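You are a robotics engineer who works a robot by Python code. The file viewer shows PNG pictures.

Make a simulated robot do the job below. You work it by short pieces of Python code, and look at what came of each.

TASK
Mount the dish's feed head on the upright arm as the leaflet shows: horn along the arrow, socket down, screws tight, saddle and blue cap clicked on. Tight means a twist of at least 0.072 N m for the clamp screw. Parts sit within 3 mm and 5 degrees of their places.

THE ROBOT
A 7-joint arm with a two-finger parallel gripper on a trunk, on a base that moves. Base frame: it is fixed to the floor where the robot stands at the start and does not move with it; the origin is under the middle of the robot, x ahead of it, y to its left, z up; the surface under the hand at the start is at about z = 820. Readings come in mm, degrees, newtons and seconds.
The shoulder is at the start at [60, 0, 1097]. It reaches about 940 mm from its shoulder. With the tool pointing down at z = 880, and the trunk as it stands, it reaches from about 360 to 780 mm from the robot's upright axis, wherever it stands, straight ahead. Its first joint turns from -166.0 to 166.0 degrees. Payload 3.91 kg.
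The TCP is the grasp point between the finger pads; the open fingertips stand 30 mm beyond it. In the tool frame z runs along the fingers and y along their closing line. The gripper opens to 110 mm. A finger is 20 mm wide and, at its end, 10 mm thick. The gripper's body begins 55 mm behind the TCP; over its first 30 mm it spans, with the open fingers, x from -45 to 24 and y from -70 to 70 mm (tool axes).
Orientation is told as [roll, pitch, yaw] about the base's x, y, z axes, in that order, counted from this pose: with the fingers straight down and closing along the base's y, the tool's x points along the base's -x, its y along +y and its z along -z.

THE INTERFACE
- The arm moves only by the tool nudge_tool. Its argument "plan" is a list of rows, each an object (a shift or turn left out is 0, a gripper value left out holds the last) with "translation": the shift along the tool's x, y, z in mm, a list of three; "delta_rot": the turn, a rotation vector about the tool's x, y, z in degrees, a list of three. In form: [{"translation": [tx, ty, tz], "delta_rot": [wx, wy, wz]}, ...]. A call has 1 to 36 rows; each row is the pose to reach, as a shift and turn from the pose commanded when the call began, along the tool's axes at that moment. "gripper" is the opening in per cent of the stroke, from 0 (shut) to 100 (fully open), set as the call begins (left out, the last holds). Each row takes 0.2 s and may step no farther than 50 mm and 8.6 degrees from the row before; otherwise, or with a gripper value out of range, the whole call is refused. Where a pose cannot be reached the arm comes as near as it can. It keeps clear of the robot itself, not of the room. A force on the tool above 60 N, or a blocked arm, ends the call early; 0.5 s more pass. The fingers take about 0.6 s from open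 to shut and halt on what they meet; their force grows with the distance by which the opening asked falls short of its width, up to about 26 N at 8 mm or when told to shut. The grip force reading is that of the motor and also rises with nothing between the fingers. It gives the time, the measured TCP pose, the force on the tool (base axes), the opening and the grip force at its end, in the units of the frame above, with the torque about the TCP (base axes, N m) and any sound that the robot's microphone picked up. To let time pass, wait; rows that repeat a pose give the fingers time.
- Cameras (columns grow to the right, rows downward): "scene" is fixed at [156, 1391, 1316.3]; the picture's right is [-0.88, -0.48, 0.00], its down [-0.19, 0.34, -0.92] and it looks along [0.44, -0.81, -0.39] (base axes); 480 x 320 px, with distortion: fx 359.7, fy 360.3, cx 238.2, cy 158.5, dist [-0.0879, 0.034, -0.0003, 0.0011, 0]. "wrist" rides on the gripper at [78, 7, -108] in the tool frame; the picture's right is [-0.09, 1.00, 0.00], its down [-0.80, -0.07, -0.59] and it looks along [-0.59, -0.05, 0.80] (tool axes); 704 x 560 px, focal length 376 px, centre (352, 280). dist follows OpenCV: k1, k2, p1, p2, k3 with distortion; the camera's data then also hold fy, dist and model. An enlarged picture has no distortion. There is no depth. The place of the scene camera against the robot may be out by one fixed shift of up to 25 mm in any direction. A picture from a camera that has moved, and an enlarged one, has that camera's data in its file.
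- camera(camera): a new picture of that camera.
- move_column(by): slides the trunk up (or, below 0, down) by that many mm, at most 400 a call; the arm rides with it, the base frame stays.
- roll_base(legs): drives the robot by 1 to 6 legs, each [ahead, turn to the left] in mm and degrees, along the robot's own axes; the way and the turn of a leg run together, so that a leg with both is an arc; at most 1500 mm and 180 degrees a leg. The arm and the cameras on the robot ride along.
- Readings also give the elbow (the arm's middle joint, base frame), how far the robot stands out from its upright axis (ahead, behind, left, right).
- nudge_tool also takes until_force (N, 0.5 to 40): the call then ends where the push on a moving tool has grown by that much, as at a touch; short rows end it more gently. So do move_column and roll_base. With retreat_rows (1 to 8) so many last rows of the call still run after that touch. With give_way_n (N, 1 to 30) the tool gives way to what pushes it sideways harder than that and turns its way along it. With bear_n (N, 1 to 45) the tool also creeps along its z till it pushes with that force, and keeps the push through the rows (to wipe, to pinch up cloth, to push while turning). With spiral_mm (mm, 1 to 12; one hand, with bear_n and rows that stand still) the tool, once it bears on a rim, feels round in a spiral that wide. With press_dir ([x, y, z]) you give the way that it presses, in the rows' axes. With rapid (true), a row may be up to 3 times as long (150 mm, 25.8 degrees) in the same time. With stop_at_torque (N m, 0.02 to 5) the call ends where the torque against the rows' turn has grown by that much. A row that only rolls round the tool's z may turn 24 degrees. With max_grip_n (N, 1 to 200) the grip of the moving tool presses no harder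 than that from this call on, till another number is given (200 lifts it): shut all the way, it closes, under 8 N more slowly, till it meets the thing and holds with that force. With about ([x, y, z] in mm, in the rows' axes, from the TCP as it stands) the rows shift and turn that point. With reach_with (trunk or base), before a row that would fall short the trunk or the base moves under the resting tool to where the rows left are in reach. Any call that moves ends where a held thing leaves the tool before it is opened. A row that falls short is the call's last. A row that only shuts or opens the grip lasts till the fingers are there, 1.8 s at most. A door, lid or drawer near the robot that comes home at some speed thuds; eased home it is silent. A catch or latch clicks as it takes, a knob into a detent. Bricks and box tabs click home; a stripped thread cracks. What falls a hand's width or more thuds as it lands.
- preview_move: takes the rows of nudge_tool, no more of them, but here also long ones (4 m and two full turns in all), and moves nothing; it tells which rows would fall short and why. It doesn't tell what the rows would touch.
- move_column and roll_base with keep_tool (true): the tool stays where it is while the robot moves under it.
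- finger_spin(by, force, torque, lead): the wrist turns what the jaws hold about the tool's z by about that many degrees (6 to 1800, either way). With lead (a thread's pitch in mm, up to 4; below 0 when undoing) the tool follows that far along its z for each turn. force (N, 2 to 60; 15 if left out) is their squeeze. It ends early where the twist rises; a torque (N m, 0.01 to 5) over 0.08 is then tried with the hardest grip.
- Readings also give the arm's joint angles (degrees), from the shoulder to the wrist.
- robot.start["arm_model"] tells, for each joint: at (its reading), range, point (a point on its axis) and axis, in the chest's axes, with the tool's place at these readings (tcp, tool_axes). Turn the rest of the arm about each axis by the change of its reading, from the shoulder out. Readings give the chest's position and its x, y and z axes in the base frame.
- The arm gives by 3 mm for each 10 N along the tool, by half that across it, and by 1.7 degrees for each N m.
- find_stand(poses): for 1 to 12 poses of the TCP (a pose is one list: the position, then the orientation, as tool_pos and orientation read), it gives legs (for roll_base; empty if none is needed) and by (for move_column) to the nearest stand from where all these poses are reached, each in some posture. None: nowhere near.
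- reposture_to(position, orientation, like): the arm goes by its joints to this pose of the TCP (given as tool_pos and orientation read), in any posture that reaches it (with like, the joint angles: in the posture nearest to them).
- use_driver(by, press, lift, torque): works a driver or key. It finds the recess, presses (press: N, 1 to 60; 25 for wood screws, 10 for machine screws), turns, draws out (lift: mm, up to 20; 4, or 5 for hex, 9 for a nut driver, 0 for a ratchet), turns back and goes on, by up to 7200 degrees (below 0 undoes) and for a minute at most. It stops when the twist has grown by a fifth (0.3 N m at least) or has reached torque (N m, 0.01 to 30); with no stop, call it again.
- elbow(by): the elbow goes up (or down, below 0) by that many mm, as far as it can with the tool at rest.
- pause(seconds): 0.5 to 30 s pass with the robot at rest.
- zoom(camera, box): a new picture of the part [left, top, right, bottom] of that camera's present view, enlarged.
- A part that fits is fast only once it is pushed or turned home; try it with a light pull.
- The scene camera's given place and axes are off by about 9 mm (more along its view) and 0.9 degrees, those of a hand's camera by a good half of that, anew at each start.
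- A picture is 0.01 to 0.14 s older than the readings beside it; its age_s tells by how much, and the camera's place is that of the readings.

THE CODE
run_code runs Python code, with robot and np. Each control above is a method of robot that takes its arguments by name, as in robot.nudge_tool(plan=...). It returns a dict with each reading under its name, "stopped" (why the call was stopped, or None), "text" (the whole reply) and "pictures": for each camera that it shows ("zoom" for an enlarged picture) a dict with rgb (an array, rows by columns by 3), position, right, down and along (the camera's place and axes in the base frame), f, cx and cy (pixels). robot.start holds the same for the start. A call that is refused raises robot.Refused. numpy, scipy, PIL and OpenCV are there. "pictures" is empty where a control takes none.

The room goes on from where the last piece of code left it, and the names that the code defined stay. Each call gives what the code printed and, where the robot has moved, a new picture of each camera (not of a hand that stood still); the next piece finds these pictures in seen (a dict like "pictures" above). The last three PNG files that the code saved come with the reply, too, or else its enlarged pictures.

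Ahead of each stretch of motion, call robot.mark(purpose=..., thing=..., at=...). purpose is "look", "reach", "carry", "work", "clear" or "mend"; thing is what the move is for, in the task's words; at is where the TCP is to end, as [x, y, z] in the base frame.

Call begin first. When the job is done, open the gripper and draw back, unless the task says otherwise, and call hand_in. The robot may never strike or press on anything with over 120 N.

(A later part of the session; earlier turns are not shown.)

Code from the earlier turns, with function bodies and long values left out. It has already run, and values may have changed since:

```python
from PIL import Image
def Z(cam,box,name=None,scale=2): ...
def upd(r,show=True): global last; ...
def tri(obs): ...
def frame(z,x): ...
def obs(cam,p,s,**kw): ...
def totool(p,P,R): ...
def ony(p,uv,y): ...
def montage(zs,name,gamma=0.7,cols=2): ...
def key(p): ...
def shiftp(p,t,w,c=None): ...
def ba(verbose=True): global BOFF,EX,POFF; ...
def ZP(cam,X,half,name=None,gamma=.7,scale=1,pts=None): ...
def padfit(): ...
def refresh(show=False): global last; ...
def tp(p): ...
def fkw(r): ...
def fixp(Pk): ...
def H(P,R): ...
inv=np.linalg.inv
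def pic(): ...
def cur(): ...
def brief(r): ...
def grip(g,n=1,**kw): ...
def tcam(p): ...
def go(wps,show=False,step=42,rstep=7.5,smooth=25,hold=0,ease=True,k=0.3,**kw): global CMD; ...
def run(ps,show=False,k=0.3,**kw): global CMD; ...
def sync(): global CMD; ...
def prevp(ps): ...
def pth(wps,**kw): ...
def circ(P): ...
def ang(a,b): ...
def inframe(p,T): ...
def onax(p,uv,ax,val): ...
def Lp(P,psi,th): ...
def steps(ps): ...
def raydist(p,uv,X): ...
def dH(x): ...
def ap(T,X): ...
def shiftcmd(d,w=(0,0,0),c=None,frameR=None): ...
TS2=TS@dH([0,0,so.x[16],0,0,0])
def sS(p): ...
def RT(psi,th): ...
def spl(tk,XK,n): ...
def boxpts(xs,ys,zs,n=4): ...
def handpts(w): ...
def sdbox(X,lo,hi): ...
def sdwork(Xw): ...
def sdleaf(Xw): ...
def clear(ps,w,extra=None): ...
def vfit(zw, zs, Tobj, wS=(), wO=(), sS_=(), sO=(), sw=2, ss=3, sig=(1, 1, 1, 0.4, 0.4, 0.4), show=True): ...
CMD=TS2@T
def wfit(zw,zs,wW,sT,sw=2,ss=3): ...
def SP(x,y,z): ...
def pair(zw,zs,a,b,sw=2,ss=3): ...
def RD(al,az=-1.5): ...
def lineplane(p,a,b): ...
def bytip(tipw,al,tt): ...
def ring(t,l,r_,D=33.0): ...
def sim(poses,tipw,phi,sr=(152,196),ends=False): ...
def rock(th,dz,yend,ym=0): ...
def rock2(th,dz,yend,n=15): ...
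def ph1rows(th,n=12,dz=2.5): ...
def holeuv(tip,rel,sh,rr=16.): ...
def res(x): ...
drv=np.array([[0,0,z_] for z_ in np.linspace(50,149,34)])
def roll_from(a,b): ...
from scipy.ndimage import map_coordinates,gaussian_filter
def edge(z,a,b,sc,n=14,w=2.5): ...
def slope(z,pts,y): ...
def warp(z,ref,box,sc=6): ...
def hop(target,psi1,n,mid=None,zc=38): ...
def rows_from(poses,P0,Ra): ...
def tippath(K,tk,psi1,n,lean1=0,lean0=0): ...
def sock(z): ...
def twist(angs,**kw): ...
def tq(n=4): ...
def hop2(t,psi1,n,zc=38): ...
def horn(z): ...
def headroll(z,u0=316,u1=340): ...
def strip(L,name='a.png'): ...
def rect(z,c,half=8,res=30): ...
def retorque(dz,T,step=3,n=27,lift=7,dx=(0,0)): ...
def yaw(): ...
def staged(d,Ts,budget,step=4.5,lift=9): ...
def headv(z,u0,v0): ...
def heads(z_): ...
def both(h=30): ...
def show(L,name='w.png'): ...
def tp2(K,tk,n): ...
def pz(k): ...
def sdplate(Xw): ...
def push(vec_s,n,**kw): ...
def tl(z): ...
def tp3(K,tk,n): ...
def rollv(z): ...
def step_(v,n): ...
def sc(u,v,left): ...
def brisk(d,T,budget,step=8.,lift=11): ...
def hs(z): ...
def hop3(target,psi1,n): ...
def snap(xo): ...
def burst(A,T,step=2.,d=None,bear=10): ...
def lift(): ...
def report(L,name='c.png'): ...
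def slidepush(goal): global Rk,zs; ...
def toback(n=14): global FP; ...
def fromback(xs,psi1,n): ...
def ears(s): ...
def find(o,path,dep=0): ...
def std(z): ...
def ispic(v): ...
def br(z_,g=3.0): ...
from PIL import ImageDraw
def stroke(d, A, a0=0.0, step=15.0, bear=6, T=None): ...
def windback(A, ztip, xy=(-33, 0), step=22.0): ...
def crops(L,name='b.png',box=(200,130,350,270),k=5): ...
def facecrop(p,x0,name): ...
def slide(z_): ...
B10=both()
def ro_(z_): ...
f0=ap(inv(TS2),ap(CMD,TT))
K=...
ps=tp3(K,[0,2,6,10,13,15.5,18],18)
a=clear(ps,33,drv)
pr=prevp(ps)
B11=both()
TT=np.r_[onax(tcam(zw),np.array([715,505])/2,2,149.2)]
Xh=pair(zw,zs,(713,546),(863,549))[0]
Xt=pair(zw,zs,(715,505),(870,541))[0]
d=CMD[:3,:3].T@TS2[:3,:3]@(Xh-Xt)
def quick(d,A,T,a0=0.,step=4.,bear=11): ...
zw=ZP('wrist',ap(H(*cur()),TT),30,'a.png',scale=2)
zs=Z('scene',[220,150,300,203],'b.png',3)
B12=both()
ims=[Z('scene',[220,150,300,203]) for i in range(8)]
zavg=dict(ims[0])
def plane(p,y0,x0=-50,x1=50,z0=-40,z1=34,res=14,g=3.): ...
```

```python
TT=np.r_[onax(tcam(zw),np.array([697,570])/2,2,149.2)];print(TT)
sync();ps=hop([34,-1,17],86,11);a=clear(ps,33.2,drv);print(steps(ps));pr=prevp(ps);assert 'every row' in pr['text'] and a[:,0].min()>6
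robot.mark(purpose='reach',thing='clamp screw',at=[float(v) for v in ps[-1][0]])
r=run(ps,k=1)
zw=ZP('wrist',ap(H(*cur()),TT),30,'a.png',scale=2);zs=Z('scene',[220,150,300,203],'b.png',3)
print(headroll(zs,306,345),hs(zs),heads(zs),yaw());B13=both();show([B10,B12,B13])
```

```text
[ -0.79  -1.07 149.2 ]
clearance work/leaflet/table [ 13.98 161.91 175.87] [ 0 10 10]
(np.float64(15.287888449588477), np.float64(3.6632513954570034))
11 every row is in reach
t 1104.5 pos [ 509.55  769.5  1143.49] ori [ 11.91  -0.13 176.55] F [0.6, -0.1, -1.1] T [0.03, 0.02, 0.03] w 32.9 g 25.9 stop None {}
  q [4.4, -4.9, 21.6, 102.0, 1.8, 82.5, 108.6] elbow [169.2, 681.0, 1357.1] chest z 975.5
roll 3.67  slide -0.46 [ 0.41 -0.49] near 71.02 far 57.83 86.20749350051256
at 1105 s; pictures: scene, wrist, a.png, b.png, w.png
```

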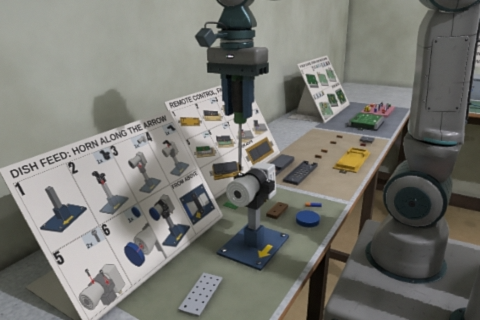

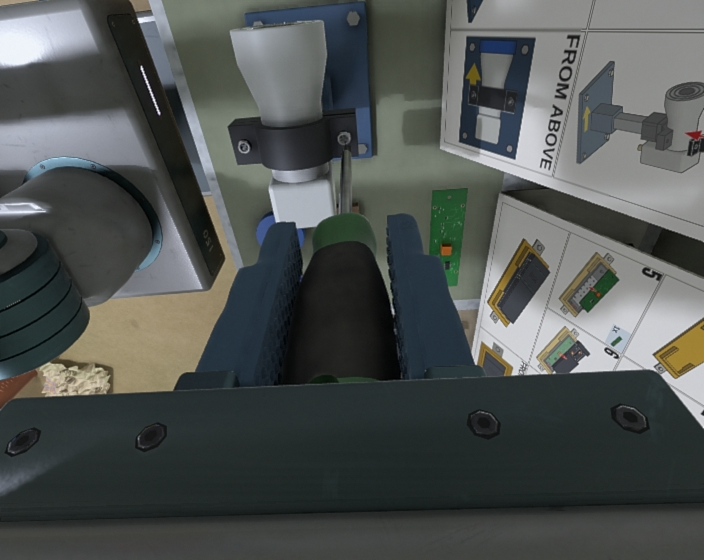

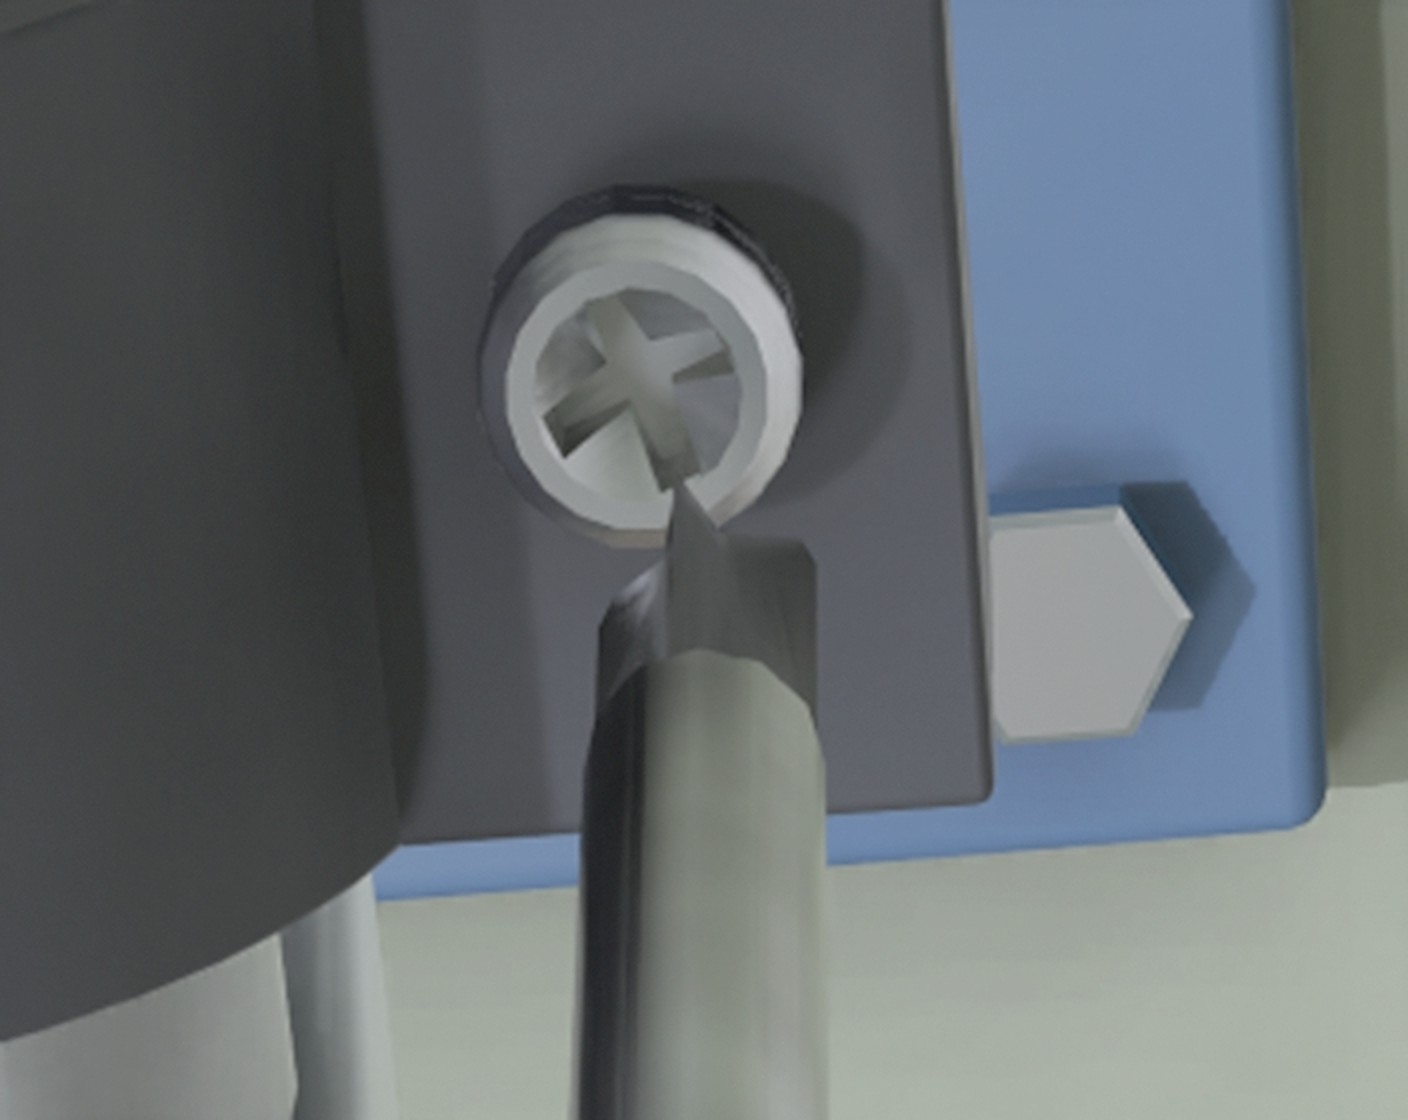

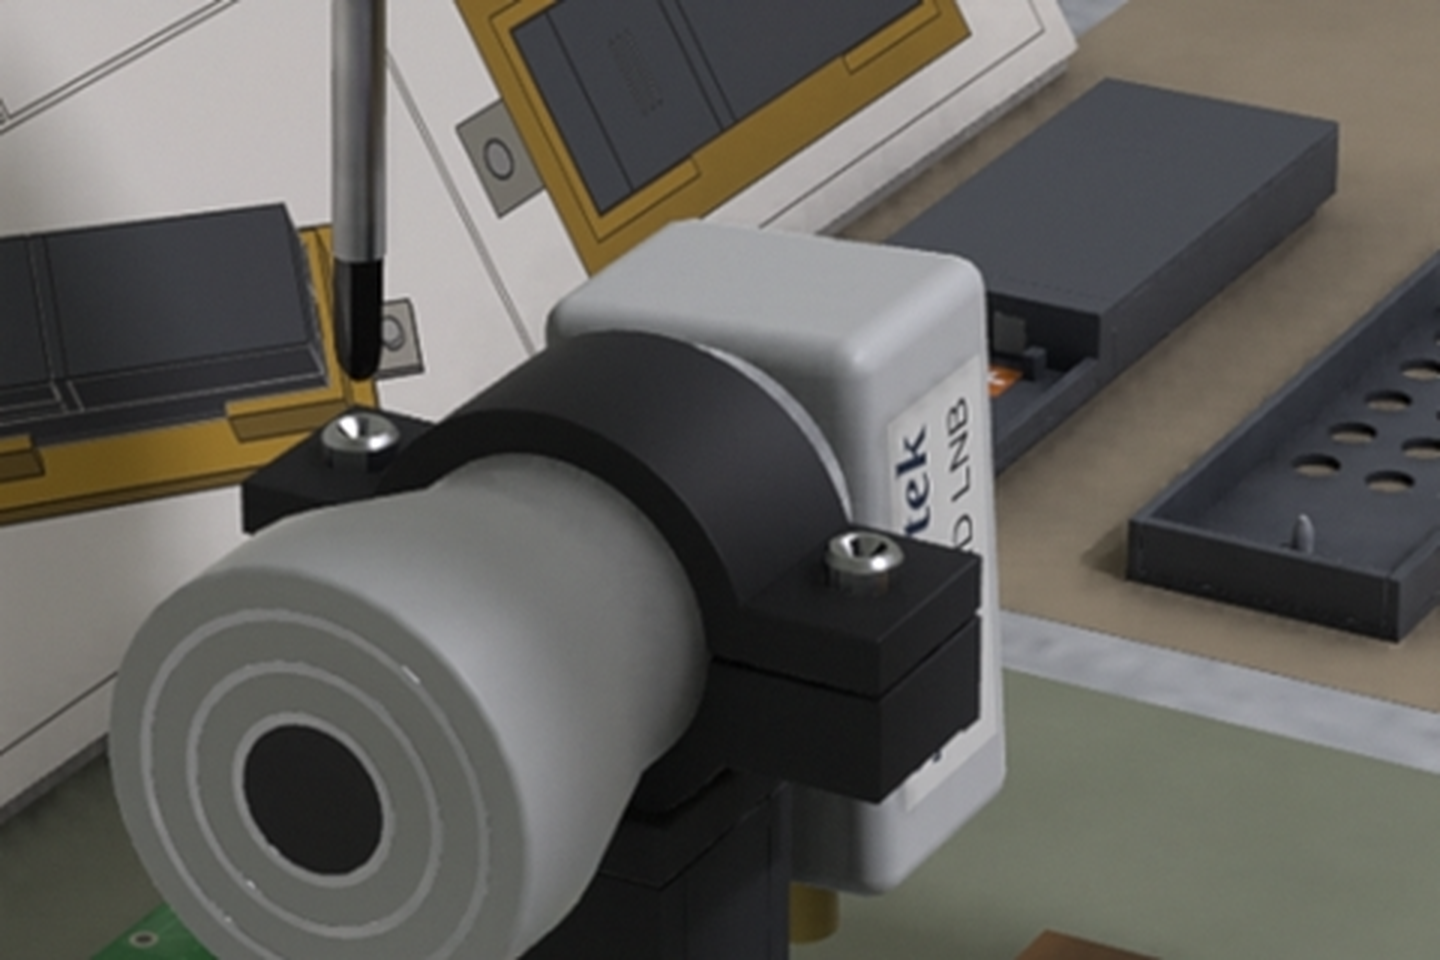

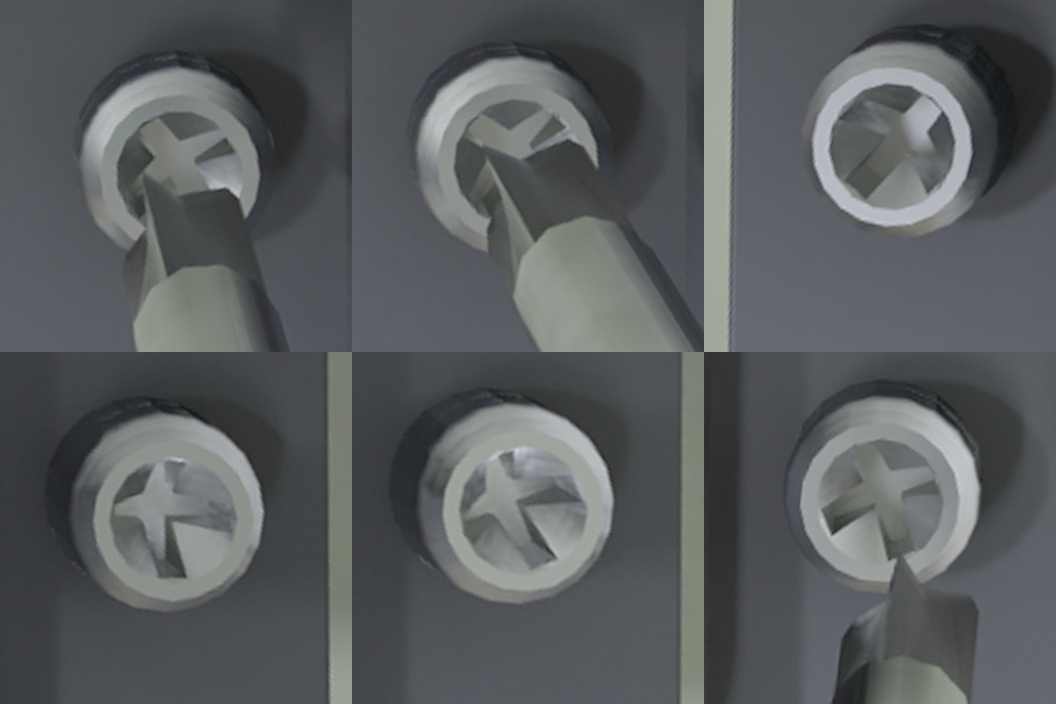

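```python
Xh=pair(zw,zs,(637,395),(360,428))[0];Xt=pair(zw,zs,(708,556),(360,380))[0];print(Xh,Xt)
d=CMD[:3,:3].T@TS2[:3,:3]@(Xh-Xt);print(d)
r=upd(robot.nudge_tool(plan=[dict(translation=[float(d[0]*u),float(d[1]*u),float(2*u)]) for u in (.6,1)]),False);sync()
robot.mark(purpose='work',thing='clamp screw',at=[float(v) for v in SP(33,0,159)])
r=quick([0,0,d[2]-2],40,.2,a0=-1)
zw=ZP('wrist',ap(H(*cur()),TT),30,'a.png',scale=2);zs=Z('scene',[220,150,300,203],'b.png',3)
print(headroll(zs,306,345),hs(zs),heads(zs),yaw());B14=both();show([B10,B13,B14])
```

```text
[32.75  1.01 12.2 ] [34.51 -2.08 16.77]
[ 3.07 -1.79  4.58]
T 0.2 turned 37.4 1108.2 [-0.7, 0.1, 10.6] [-0.1, 0.15, -0.01]  None None tip [33.67  1.31 18.08]
roll 4.69  slide -0.47 [ 0.46 -0.46] near 71.05 far 57.83 48.833168165271616
at 1109 s; pictures: scene, wrist, a.png, b.png, w.png
```

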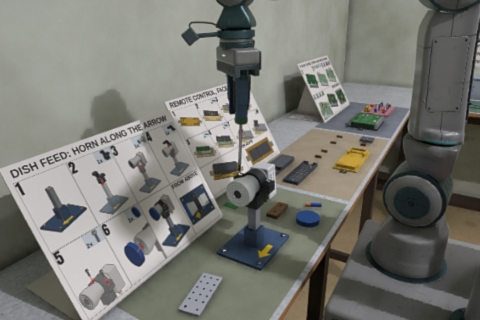

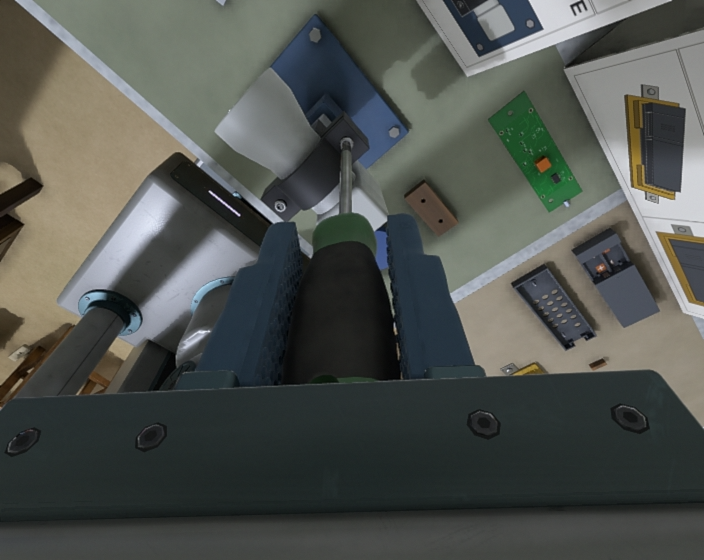

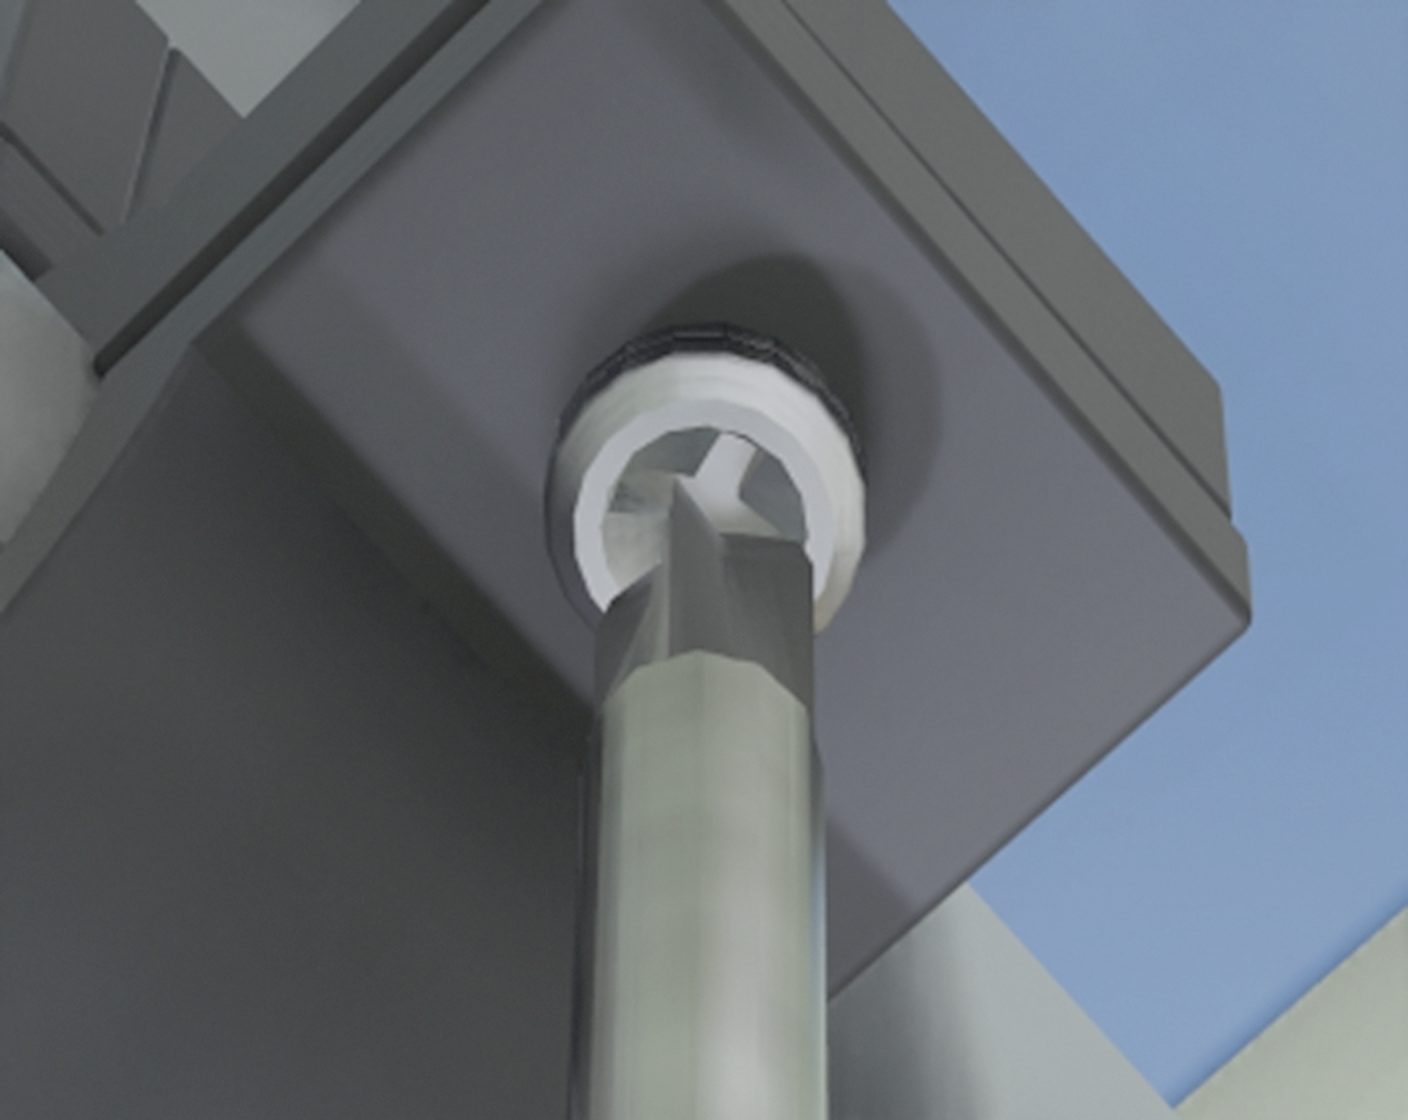

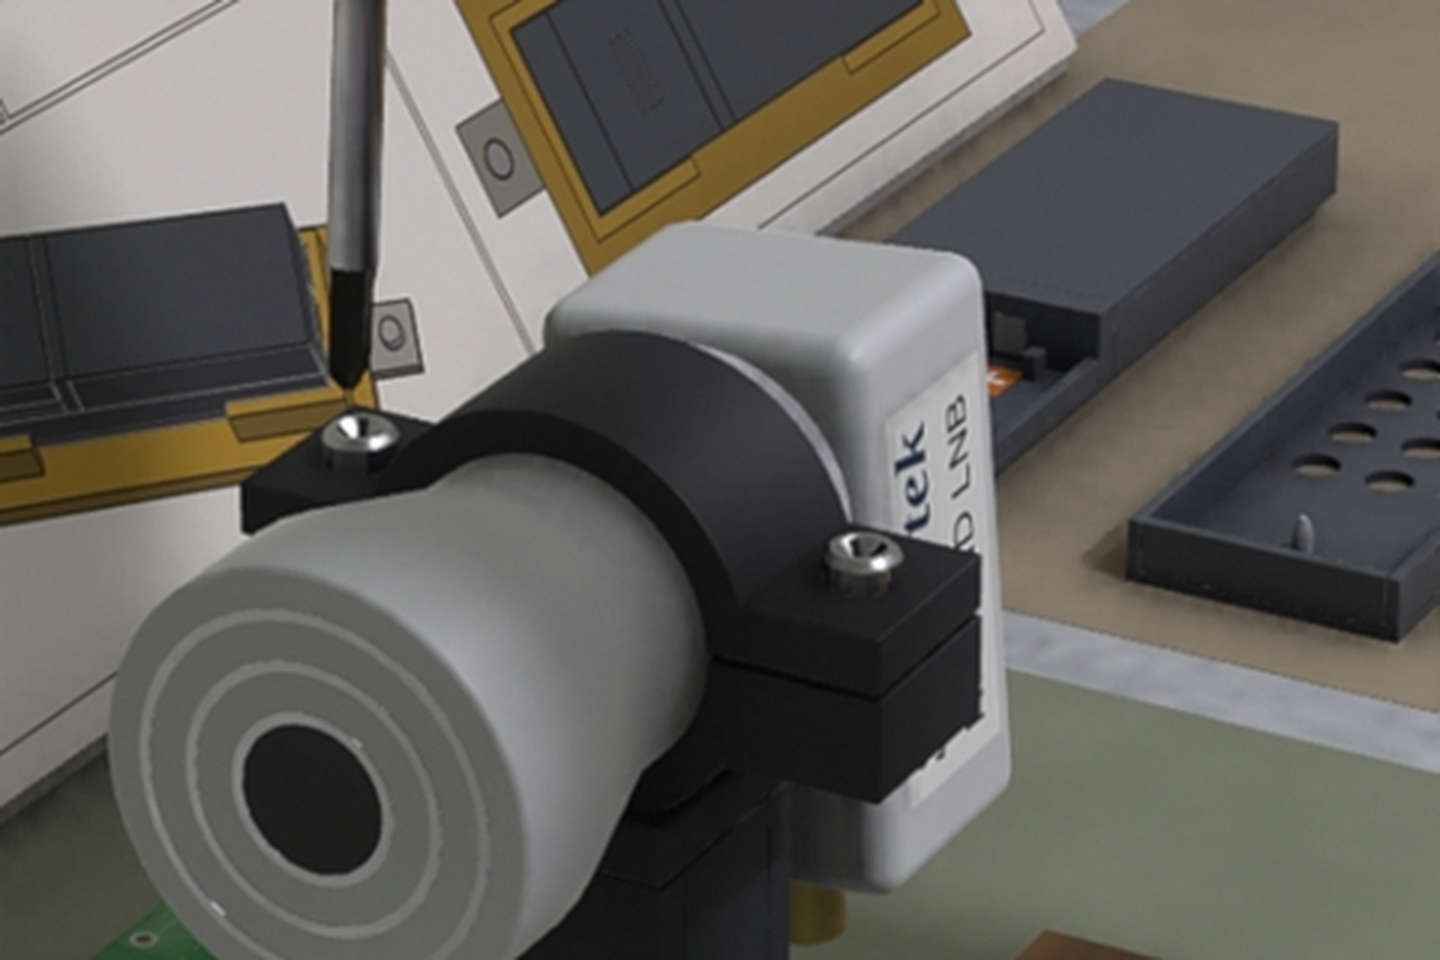

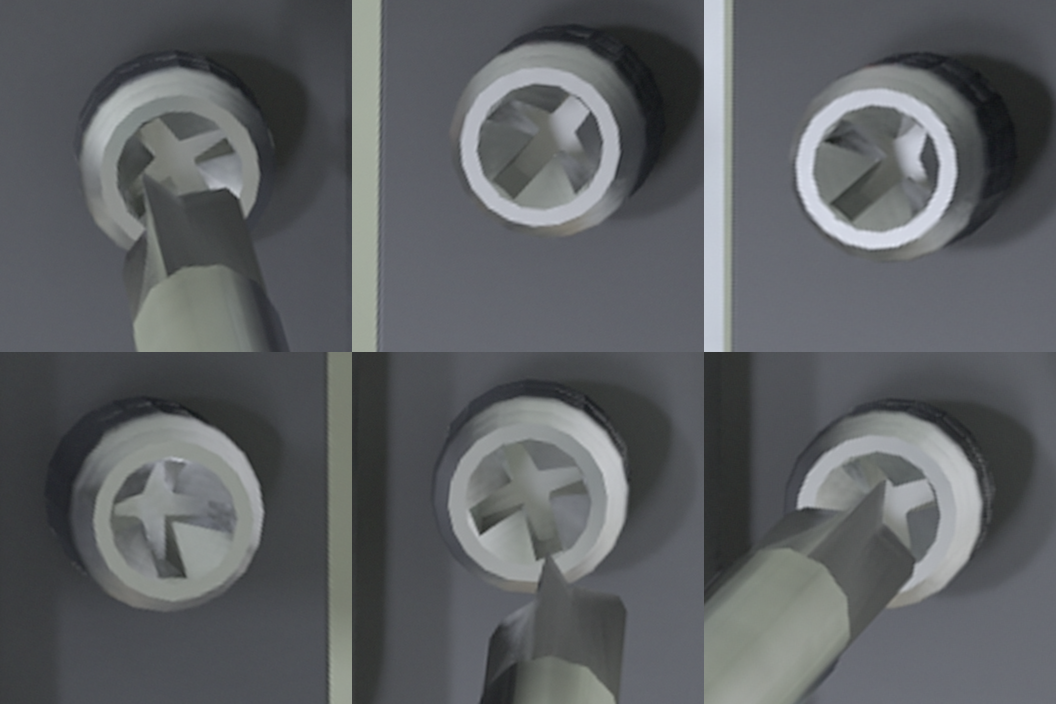

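```python
import inspect
zw=ZP('wrist',ap(H(*cur()),TT),30,'a.png',scale=2); zs=Z('scene',[220,150,300,203],'b.png',3)
print(cur())
```

```text
(array([ 509.16,  772.16, 1145.94]), array([[ 0.66,  0.75, -0.  ],
       [ 0.75, -0.66,  0.  ],
       [ 0.  , -0.  , -1.  ]]))
at 1109 s; pictures: a.png, b.png
```

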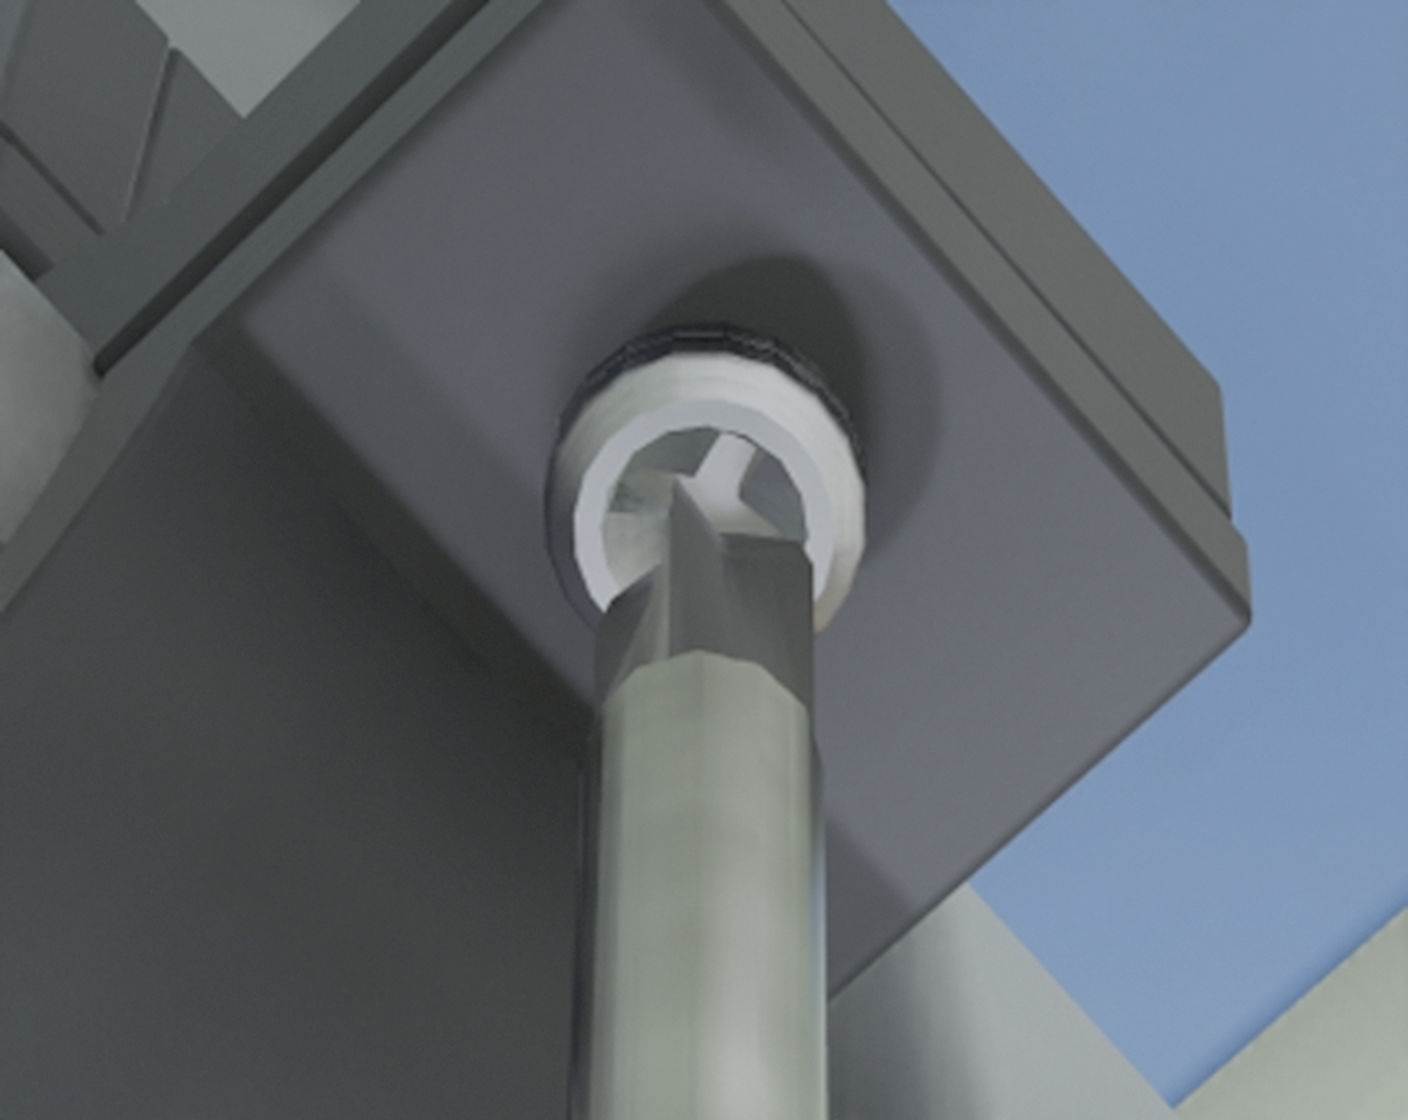

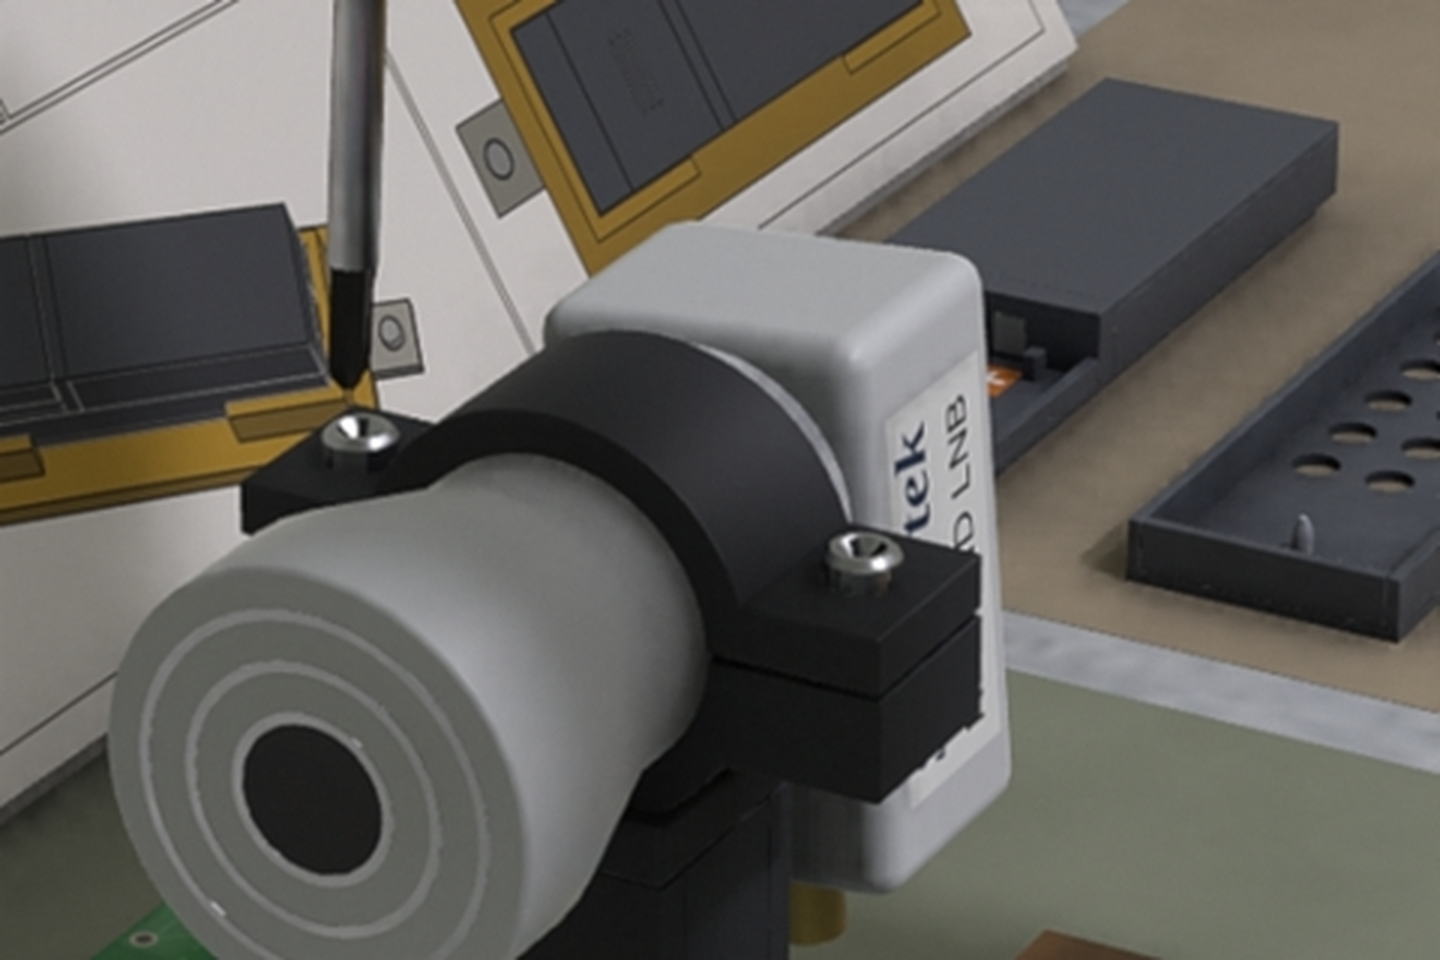

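```python
import linecache
ks=sorted([int(k[4:]) for k in linecache.cache if k.startswith('code') and k[4:].isdigit()])
print(ks[-3:])
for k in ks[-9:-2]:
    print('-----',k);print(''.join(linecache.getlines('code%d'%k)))
Xh=pair(zw,zs,(703,531),(360,428));Xt=pair(zw,zs,(706,553),(349,390));print(Xh,Xt)
```

```text
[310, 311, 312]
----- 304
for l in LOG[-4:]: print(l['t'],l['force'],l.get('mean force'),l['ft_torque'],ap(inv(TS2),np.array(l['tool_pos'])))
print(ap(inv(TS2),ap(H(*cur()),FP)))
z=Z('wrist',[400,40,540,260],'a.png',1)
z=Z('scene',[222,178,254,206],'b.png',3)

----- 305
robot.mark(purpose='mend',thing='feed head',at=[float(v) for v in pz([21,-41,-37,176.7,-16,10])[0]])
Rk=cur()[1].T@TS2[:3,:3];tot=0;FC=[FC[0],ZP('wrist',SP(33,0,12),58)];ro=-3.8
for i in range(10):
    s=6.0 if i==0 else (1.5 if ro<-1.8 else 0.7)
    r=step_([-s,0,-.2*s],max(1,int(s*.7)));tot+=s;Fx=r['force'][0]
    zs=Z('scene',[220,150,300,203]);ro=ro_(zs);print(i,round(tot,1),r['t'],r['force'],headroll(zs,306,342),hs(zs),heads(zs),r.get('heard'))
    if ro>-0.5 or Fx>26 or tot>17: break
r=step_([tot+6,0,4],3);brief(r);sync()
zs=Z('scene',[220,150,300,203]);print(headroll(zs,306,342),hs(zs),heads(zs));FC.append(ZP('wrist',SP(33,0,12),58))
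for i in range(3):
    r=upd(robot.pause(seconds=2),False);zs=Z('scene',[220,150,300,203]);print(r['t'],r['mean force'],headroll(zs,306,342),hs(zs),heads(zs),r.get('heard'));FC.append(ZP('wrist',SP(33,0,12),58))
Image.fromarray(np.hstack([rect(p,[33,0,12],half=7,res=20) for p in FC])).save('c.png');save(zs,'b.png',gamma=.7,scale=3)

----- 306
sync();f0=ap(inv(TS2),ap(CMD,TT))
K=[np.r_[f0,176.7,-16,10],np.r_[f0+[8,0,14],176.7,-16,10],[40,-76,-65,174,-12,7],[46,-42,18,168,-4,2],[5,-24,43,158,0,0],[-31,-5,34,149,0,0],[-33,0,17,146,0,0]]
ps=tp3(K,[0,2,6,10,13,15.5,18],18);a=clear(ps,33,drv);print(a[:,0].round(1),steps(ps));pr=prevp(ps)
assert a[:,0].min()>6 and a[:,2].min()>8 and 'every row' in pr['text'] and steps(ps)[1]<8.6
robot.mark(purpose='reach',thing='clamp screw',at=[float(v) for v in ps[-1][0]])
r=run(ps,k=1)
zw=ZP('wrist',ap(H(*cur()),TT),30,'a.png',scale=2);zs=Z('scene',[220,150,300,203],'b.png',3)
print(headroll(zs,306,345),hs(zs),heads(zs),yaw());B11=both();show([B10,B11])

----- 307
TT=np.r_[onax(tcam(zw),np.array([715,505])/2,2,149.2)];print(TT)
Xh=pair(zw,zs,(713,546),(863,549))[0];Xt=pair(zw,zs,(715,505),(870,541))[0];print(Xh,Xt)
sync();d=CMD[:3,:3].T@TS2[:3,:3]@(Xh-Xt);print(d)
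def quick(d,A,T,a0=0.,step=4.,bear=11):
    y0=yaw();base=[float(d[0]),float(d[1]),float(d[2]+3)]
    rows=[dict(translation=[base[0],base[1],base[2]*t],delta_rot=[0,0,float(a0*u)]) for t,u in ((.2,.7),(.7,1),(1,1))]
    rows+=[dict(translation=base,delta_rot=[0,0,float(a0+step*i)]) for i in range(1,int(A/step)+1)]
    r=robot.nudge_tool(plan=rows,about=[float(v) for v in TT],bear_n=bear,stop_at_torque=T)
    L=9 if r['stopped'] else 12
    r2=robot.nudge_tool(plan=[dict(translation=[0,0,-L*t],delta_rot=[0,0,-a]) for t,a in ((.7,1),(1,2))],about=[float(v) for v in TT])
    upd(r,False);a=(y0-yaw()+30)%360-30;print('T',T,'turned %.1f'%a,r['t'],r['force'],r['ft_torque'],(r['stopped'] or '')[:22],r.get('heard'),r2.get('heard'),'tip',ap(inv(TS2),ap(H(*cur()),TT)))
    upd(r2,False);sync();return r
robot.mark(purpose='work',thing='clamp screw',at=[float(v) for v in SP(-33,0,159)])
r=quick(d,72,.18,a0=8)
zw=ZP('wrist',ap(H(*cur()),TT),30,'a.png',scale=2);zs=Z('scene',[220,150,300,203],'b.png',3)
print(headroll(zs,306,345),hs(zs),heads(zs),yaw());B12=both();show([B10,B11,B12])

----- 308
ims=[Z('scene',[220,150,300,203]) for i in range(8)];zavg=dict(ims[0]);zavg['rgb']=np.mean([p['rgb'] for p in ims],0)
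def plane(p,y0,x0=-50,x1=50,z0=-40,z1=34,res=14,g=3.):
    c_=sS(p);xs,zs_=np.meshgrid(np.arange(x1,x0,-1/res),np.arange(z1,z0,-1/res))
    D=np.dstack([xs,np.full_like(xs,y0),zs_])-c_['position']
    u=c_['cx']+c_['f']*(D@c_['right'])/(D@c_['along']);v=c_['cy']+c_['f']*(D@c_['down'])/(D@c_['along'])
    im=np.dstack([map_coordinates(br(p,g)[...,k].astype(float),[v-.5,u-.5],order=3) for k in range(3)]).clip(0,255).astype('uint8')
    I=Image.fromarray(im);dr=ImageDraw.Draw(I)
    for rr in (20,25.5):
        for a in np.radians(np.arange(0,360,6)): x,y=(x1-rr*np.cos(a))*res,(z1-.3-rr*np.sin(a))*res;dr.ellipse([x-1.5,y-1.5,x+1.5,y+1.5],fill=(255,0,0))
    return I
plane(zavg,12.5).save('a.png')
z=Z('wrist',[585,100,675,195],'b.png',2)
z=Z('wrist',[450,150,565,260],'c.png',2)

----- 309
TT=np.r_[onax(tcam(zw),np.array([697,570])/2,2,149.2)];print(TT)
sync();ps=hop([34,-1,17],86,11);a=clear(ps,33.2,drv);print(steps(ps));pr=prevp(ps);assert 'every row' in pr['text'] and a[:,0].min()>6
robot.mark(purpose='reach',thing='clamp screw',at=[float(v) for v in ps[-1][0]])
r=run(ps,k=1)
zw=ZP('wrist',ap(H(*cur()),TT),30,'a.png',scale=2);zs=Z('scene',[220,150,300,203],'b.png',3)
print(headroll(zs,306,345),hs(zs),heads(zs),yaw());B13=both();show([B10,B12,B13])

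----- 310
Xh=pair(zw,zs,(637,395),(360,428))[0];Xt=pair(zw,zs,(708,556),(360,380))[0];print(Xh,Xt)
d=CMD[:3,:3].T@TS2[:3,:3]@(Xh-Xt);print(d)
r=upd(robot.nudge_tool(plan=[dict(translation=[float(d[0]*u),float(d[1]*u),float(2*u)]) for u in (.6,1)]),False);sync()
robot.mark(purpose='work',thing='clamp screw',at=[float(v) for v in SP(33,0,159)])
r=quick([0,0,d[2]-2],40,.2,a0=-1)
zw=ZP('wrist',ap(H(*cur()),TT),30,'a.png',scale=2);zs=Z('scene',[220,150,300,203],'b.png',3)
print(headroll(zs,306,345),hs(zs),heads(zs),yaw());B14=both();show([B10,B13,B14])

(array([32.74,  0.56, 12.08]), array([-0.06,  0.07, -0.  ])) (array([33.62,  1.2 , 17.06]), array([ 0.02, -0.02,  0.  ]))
at 1109 s; pictures: none, as the robot has not moved
```

```python
Xh=Xh[0];Xt=Xt[0]
sync();d=CMD[:3,:3].T@TS2[:3,:3]@(Xh-Xt);print(d,yaw())
A=-(91-yaw()%360)
robot.mark(purpose='reach',thing='clamp screw',at=[float(v) for v in SP(33,0,164)])
r=upd(robot.nudge_tool(plan=[dict(translation=[float(d[0]*u),float(d[1]*u),float(2*u)],delta_rot=[0,0,float(A*u)]) for u in np.linspace(0,1,7)[1:]],about=[float(v) for v in TT]),False);sync()
zw=ZP('wrist',ap(H(*cur()),TT),30,'a.png',scale=2);zs=Z('scene',[220,150,300,203],'b.png',3)
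print(headroll(zs,306,345),hs(zs),heads(zs),yaw(),r['force'],r['ft_torque'],ap(inv(TS2),ap(H(*cur()),TT)))
```

```text
[-1.05 -0.28  4.98] 48.833168165271616
roll 4.68  slide -0.46 [ 0.45 -0.44] near 71.05 far 57.84 91.43744093387575 [-0.3, -0.3, -1.4] [0.02, 0.02, 0.01] [32.86 -0.73 14.32]
at 1111 s; pictures: scene, wrist, a.png, b.png
```

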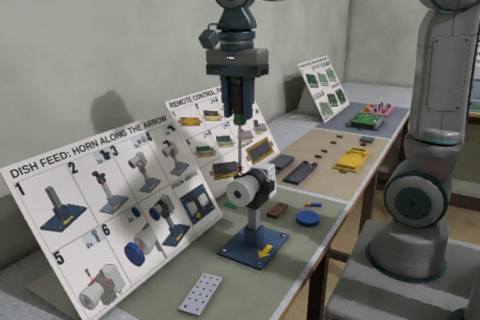

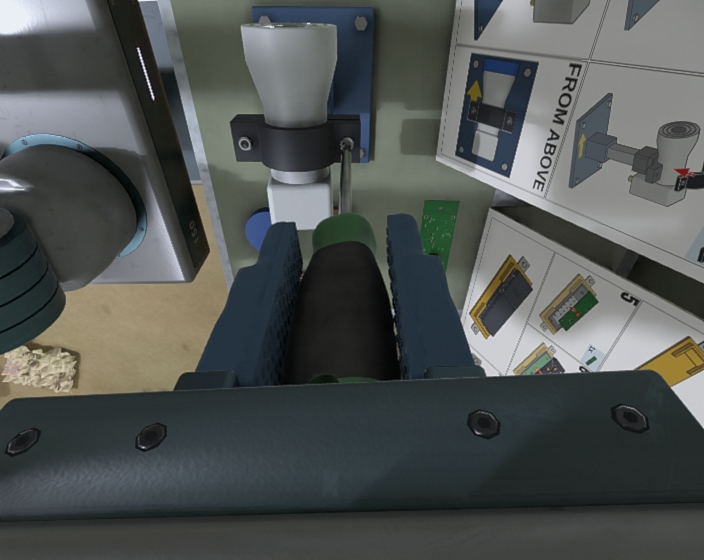

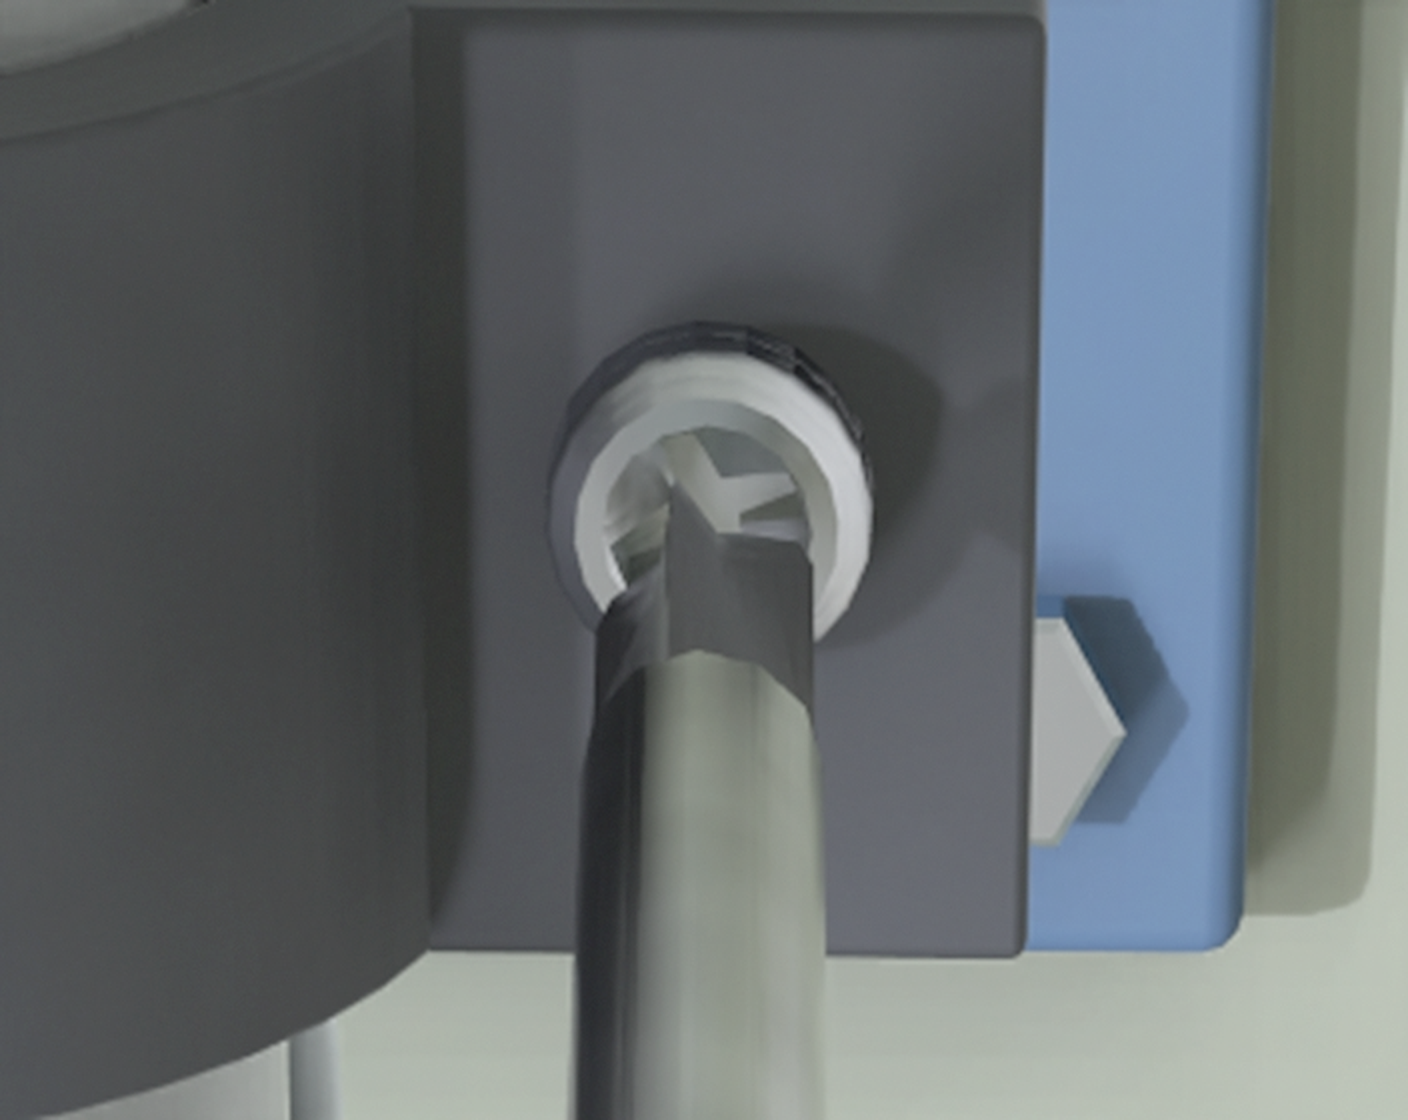

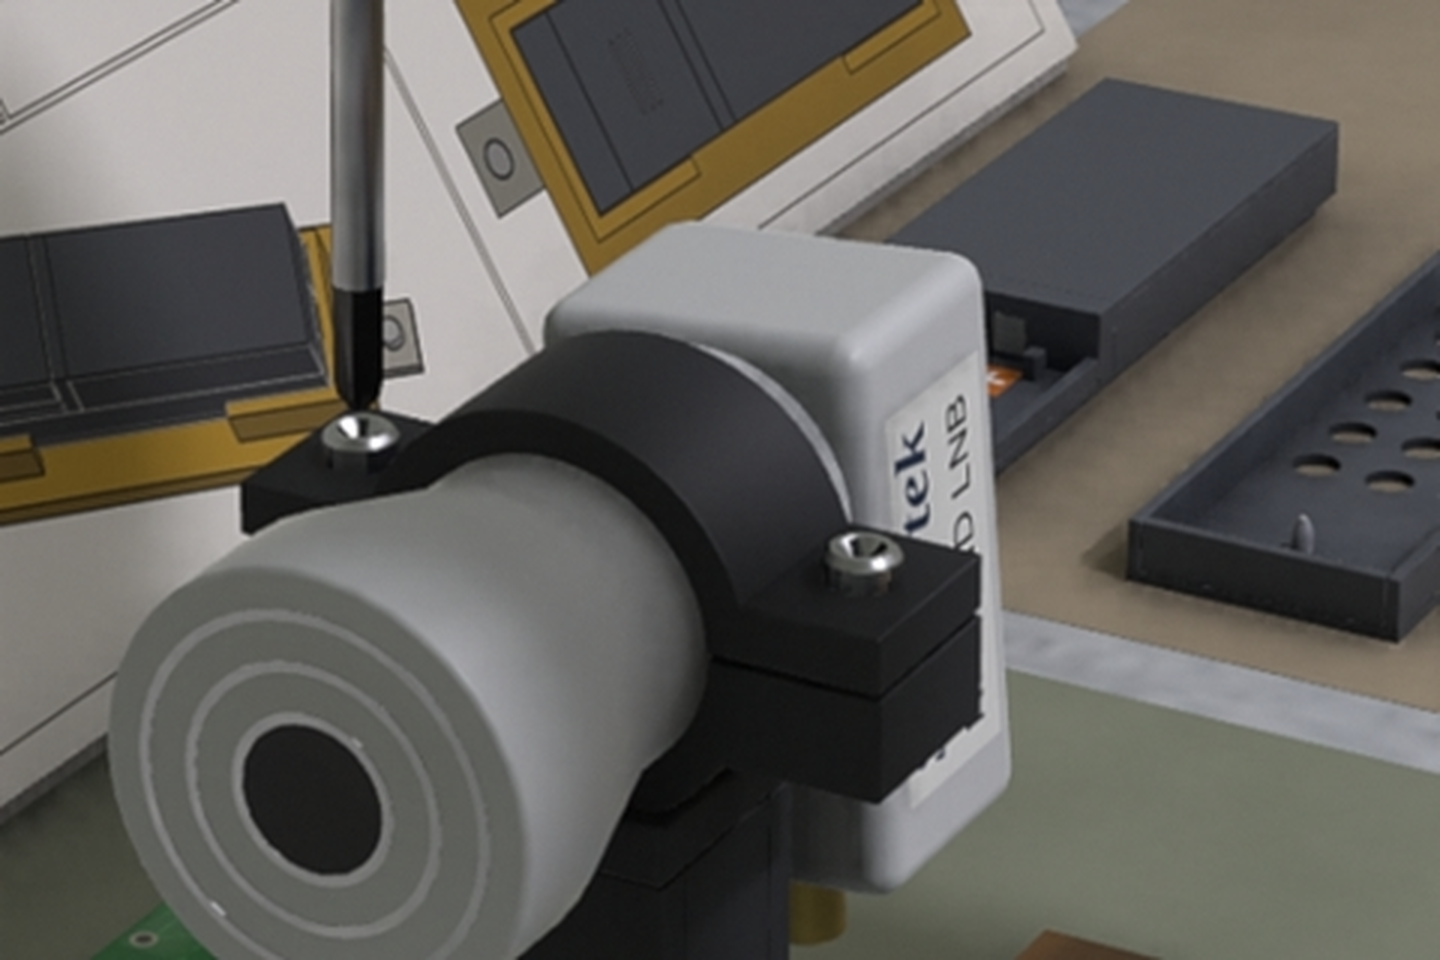

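```python
Xh=pair(zw,zs,(707,530),(360,428))[0];Xt=pair(zw,zs,(706,553),(358,409))[0];print(Xh,Xt)
d=CMD[:3,:3].T@TS2[:3,:3]@(Xh-Xt);print(d)
robot.mark(purpose='work',thing='clamp screw',at=[float(v) for v in SP(33,0,159)])
r=burst(42,.2,step=3.,d=d,bear=11)
print('tip',ap(inv(TS2),ap(H(*cur()),TT)),yaw())
lift()
zw=ZP('wrist',ap(H(*cur()),TT),30,'a.png',scale=2);zs=Z('scene',[220,150,300,203])
print(headroll(zs,306,345),hs(zs),heads(zs),yaw());B15=both();show([B10,B14,B15])
```

```text
[33.09 -0.61 11.63] [33.15 -0.42 14.15]
[-0.18 -0.07  2.52]
T 0.2 turned 23.3 1115.0 [0.2, -0.1, 0.6] [0.04, 0.06, 0.0] stopped in row 14: t None q7 127.3
tip [32.75  1.26  8.99] 67.9583811497326
roll 4.88  slide -0.20 [ 0.2  -0.34] near 71.07 far 57.90 71.24572369425026
at 1116 s; pictures: scene, wrist, a.png, w.png
```

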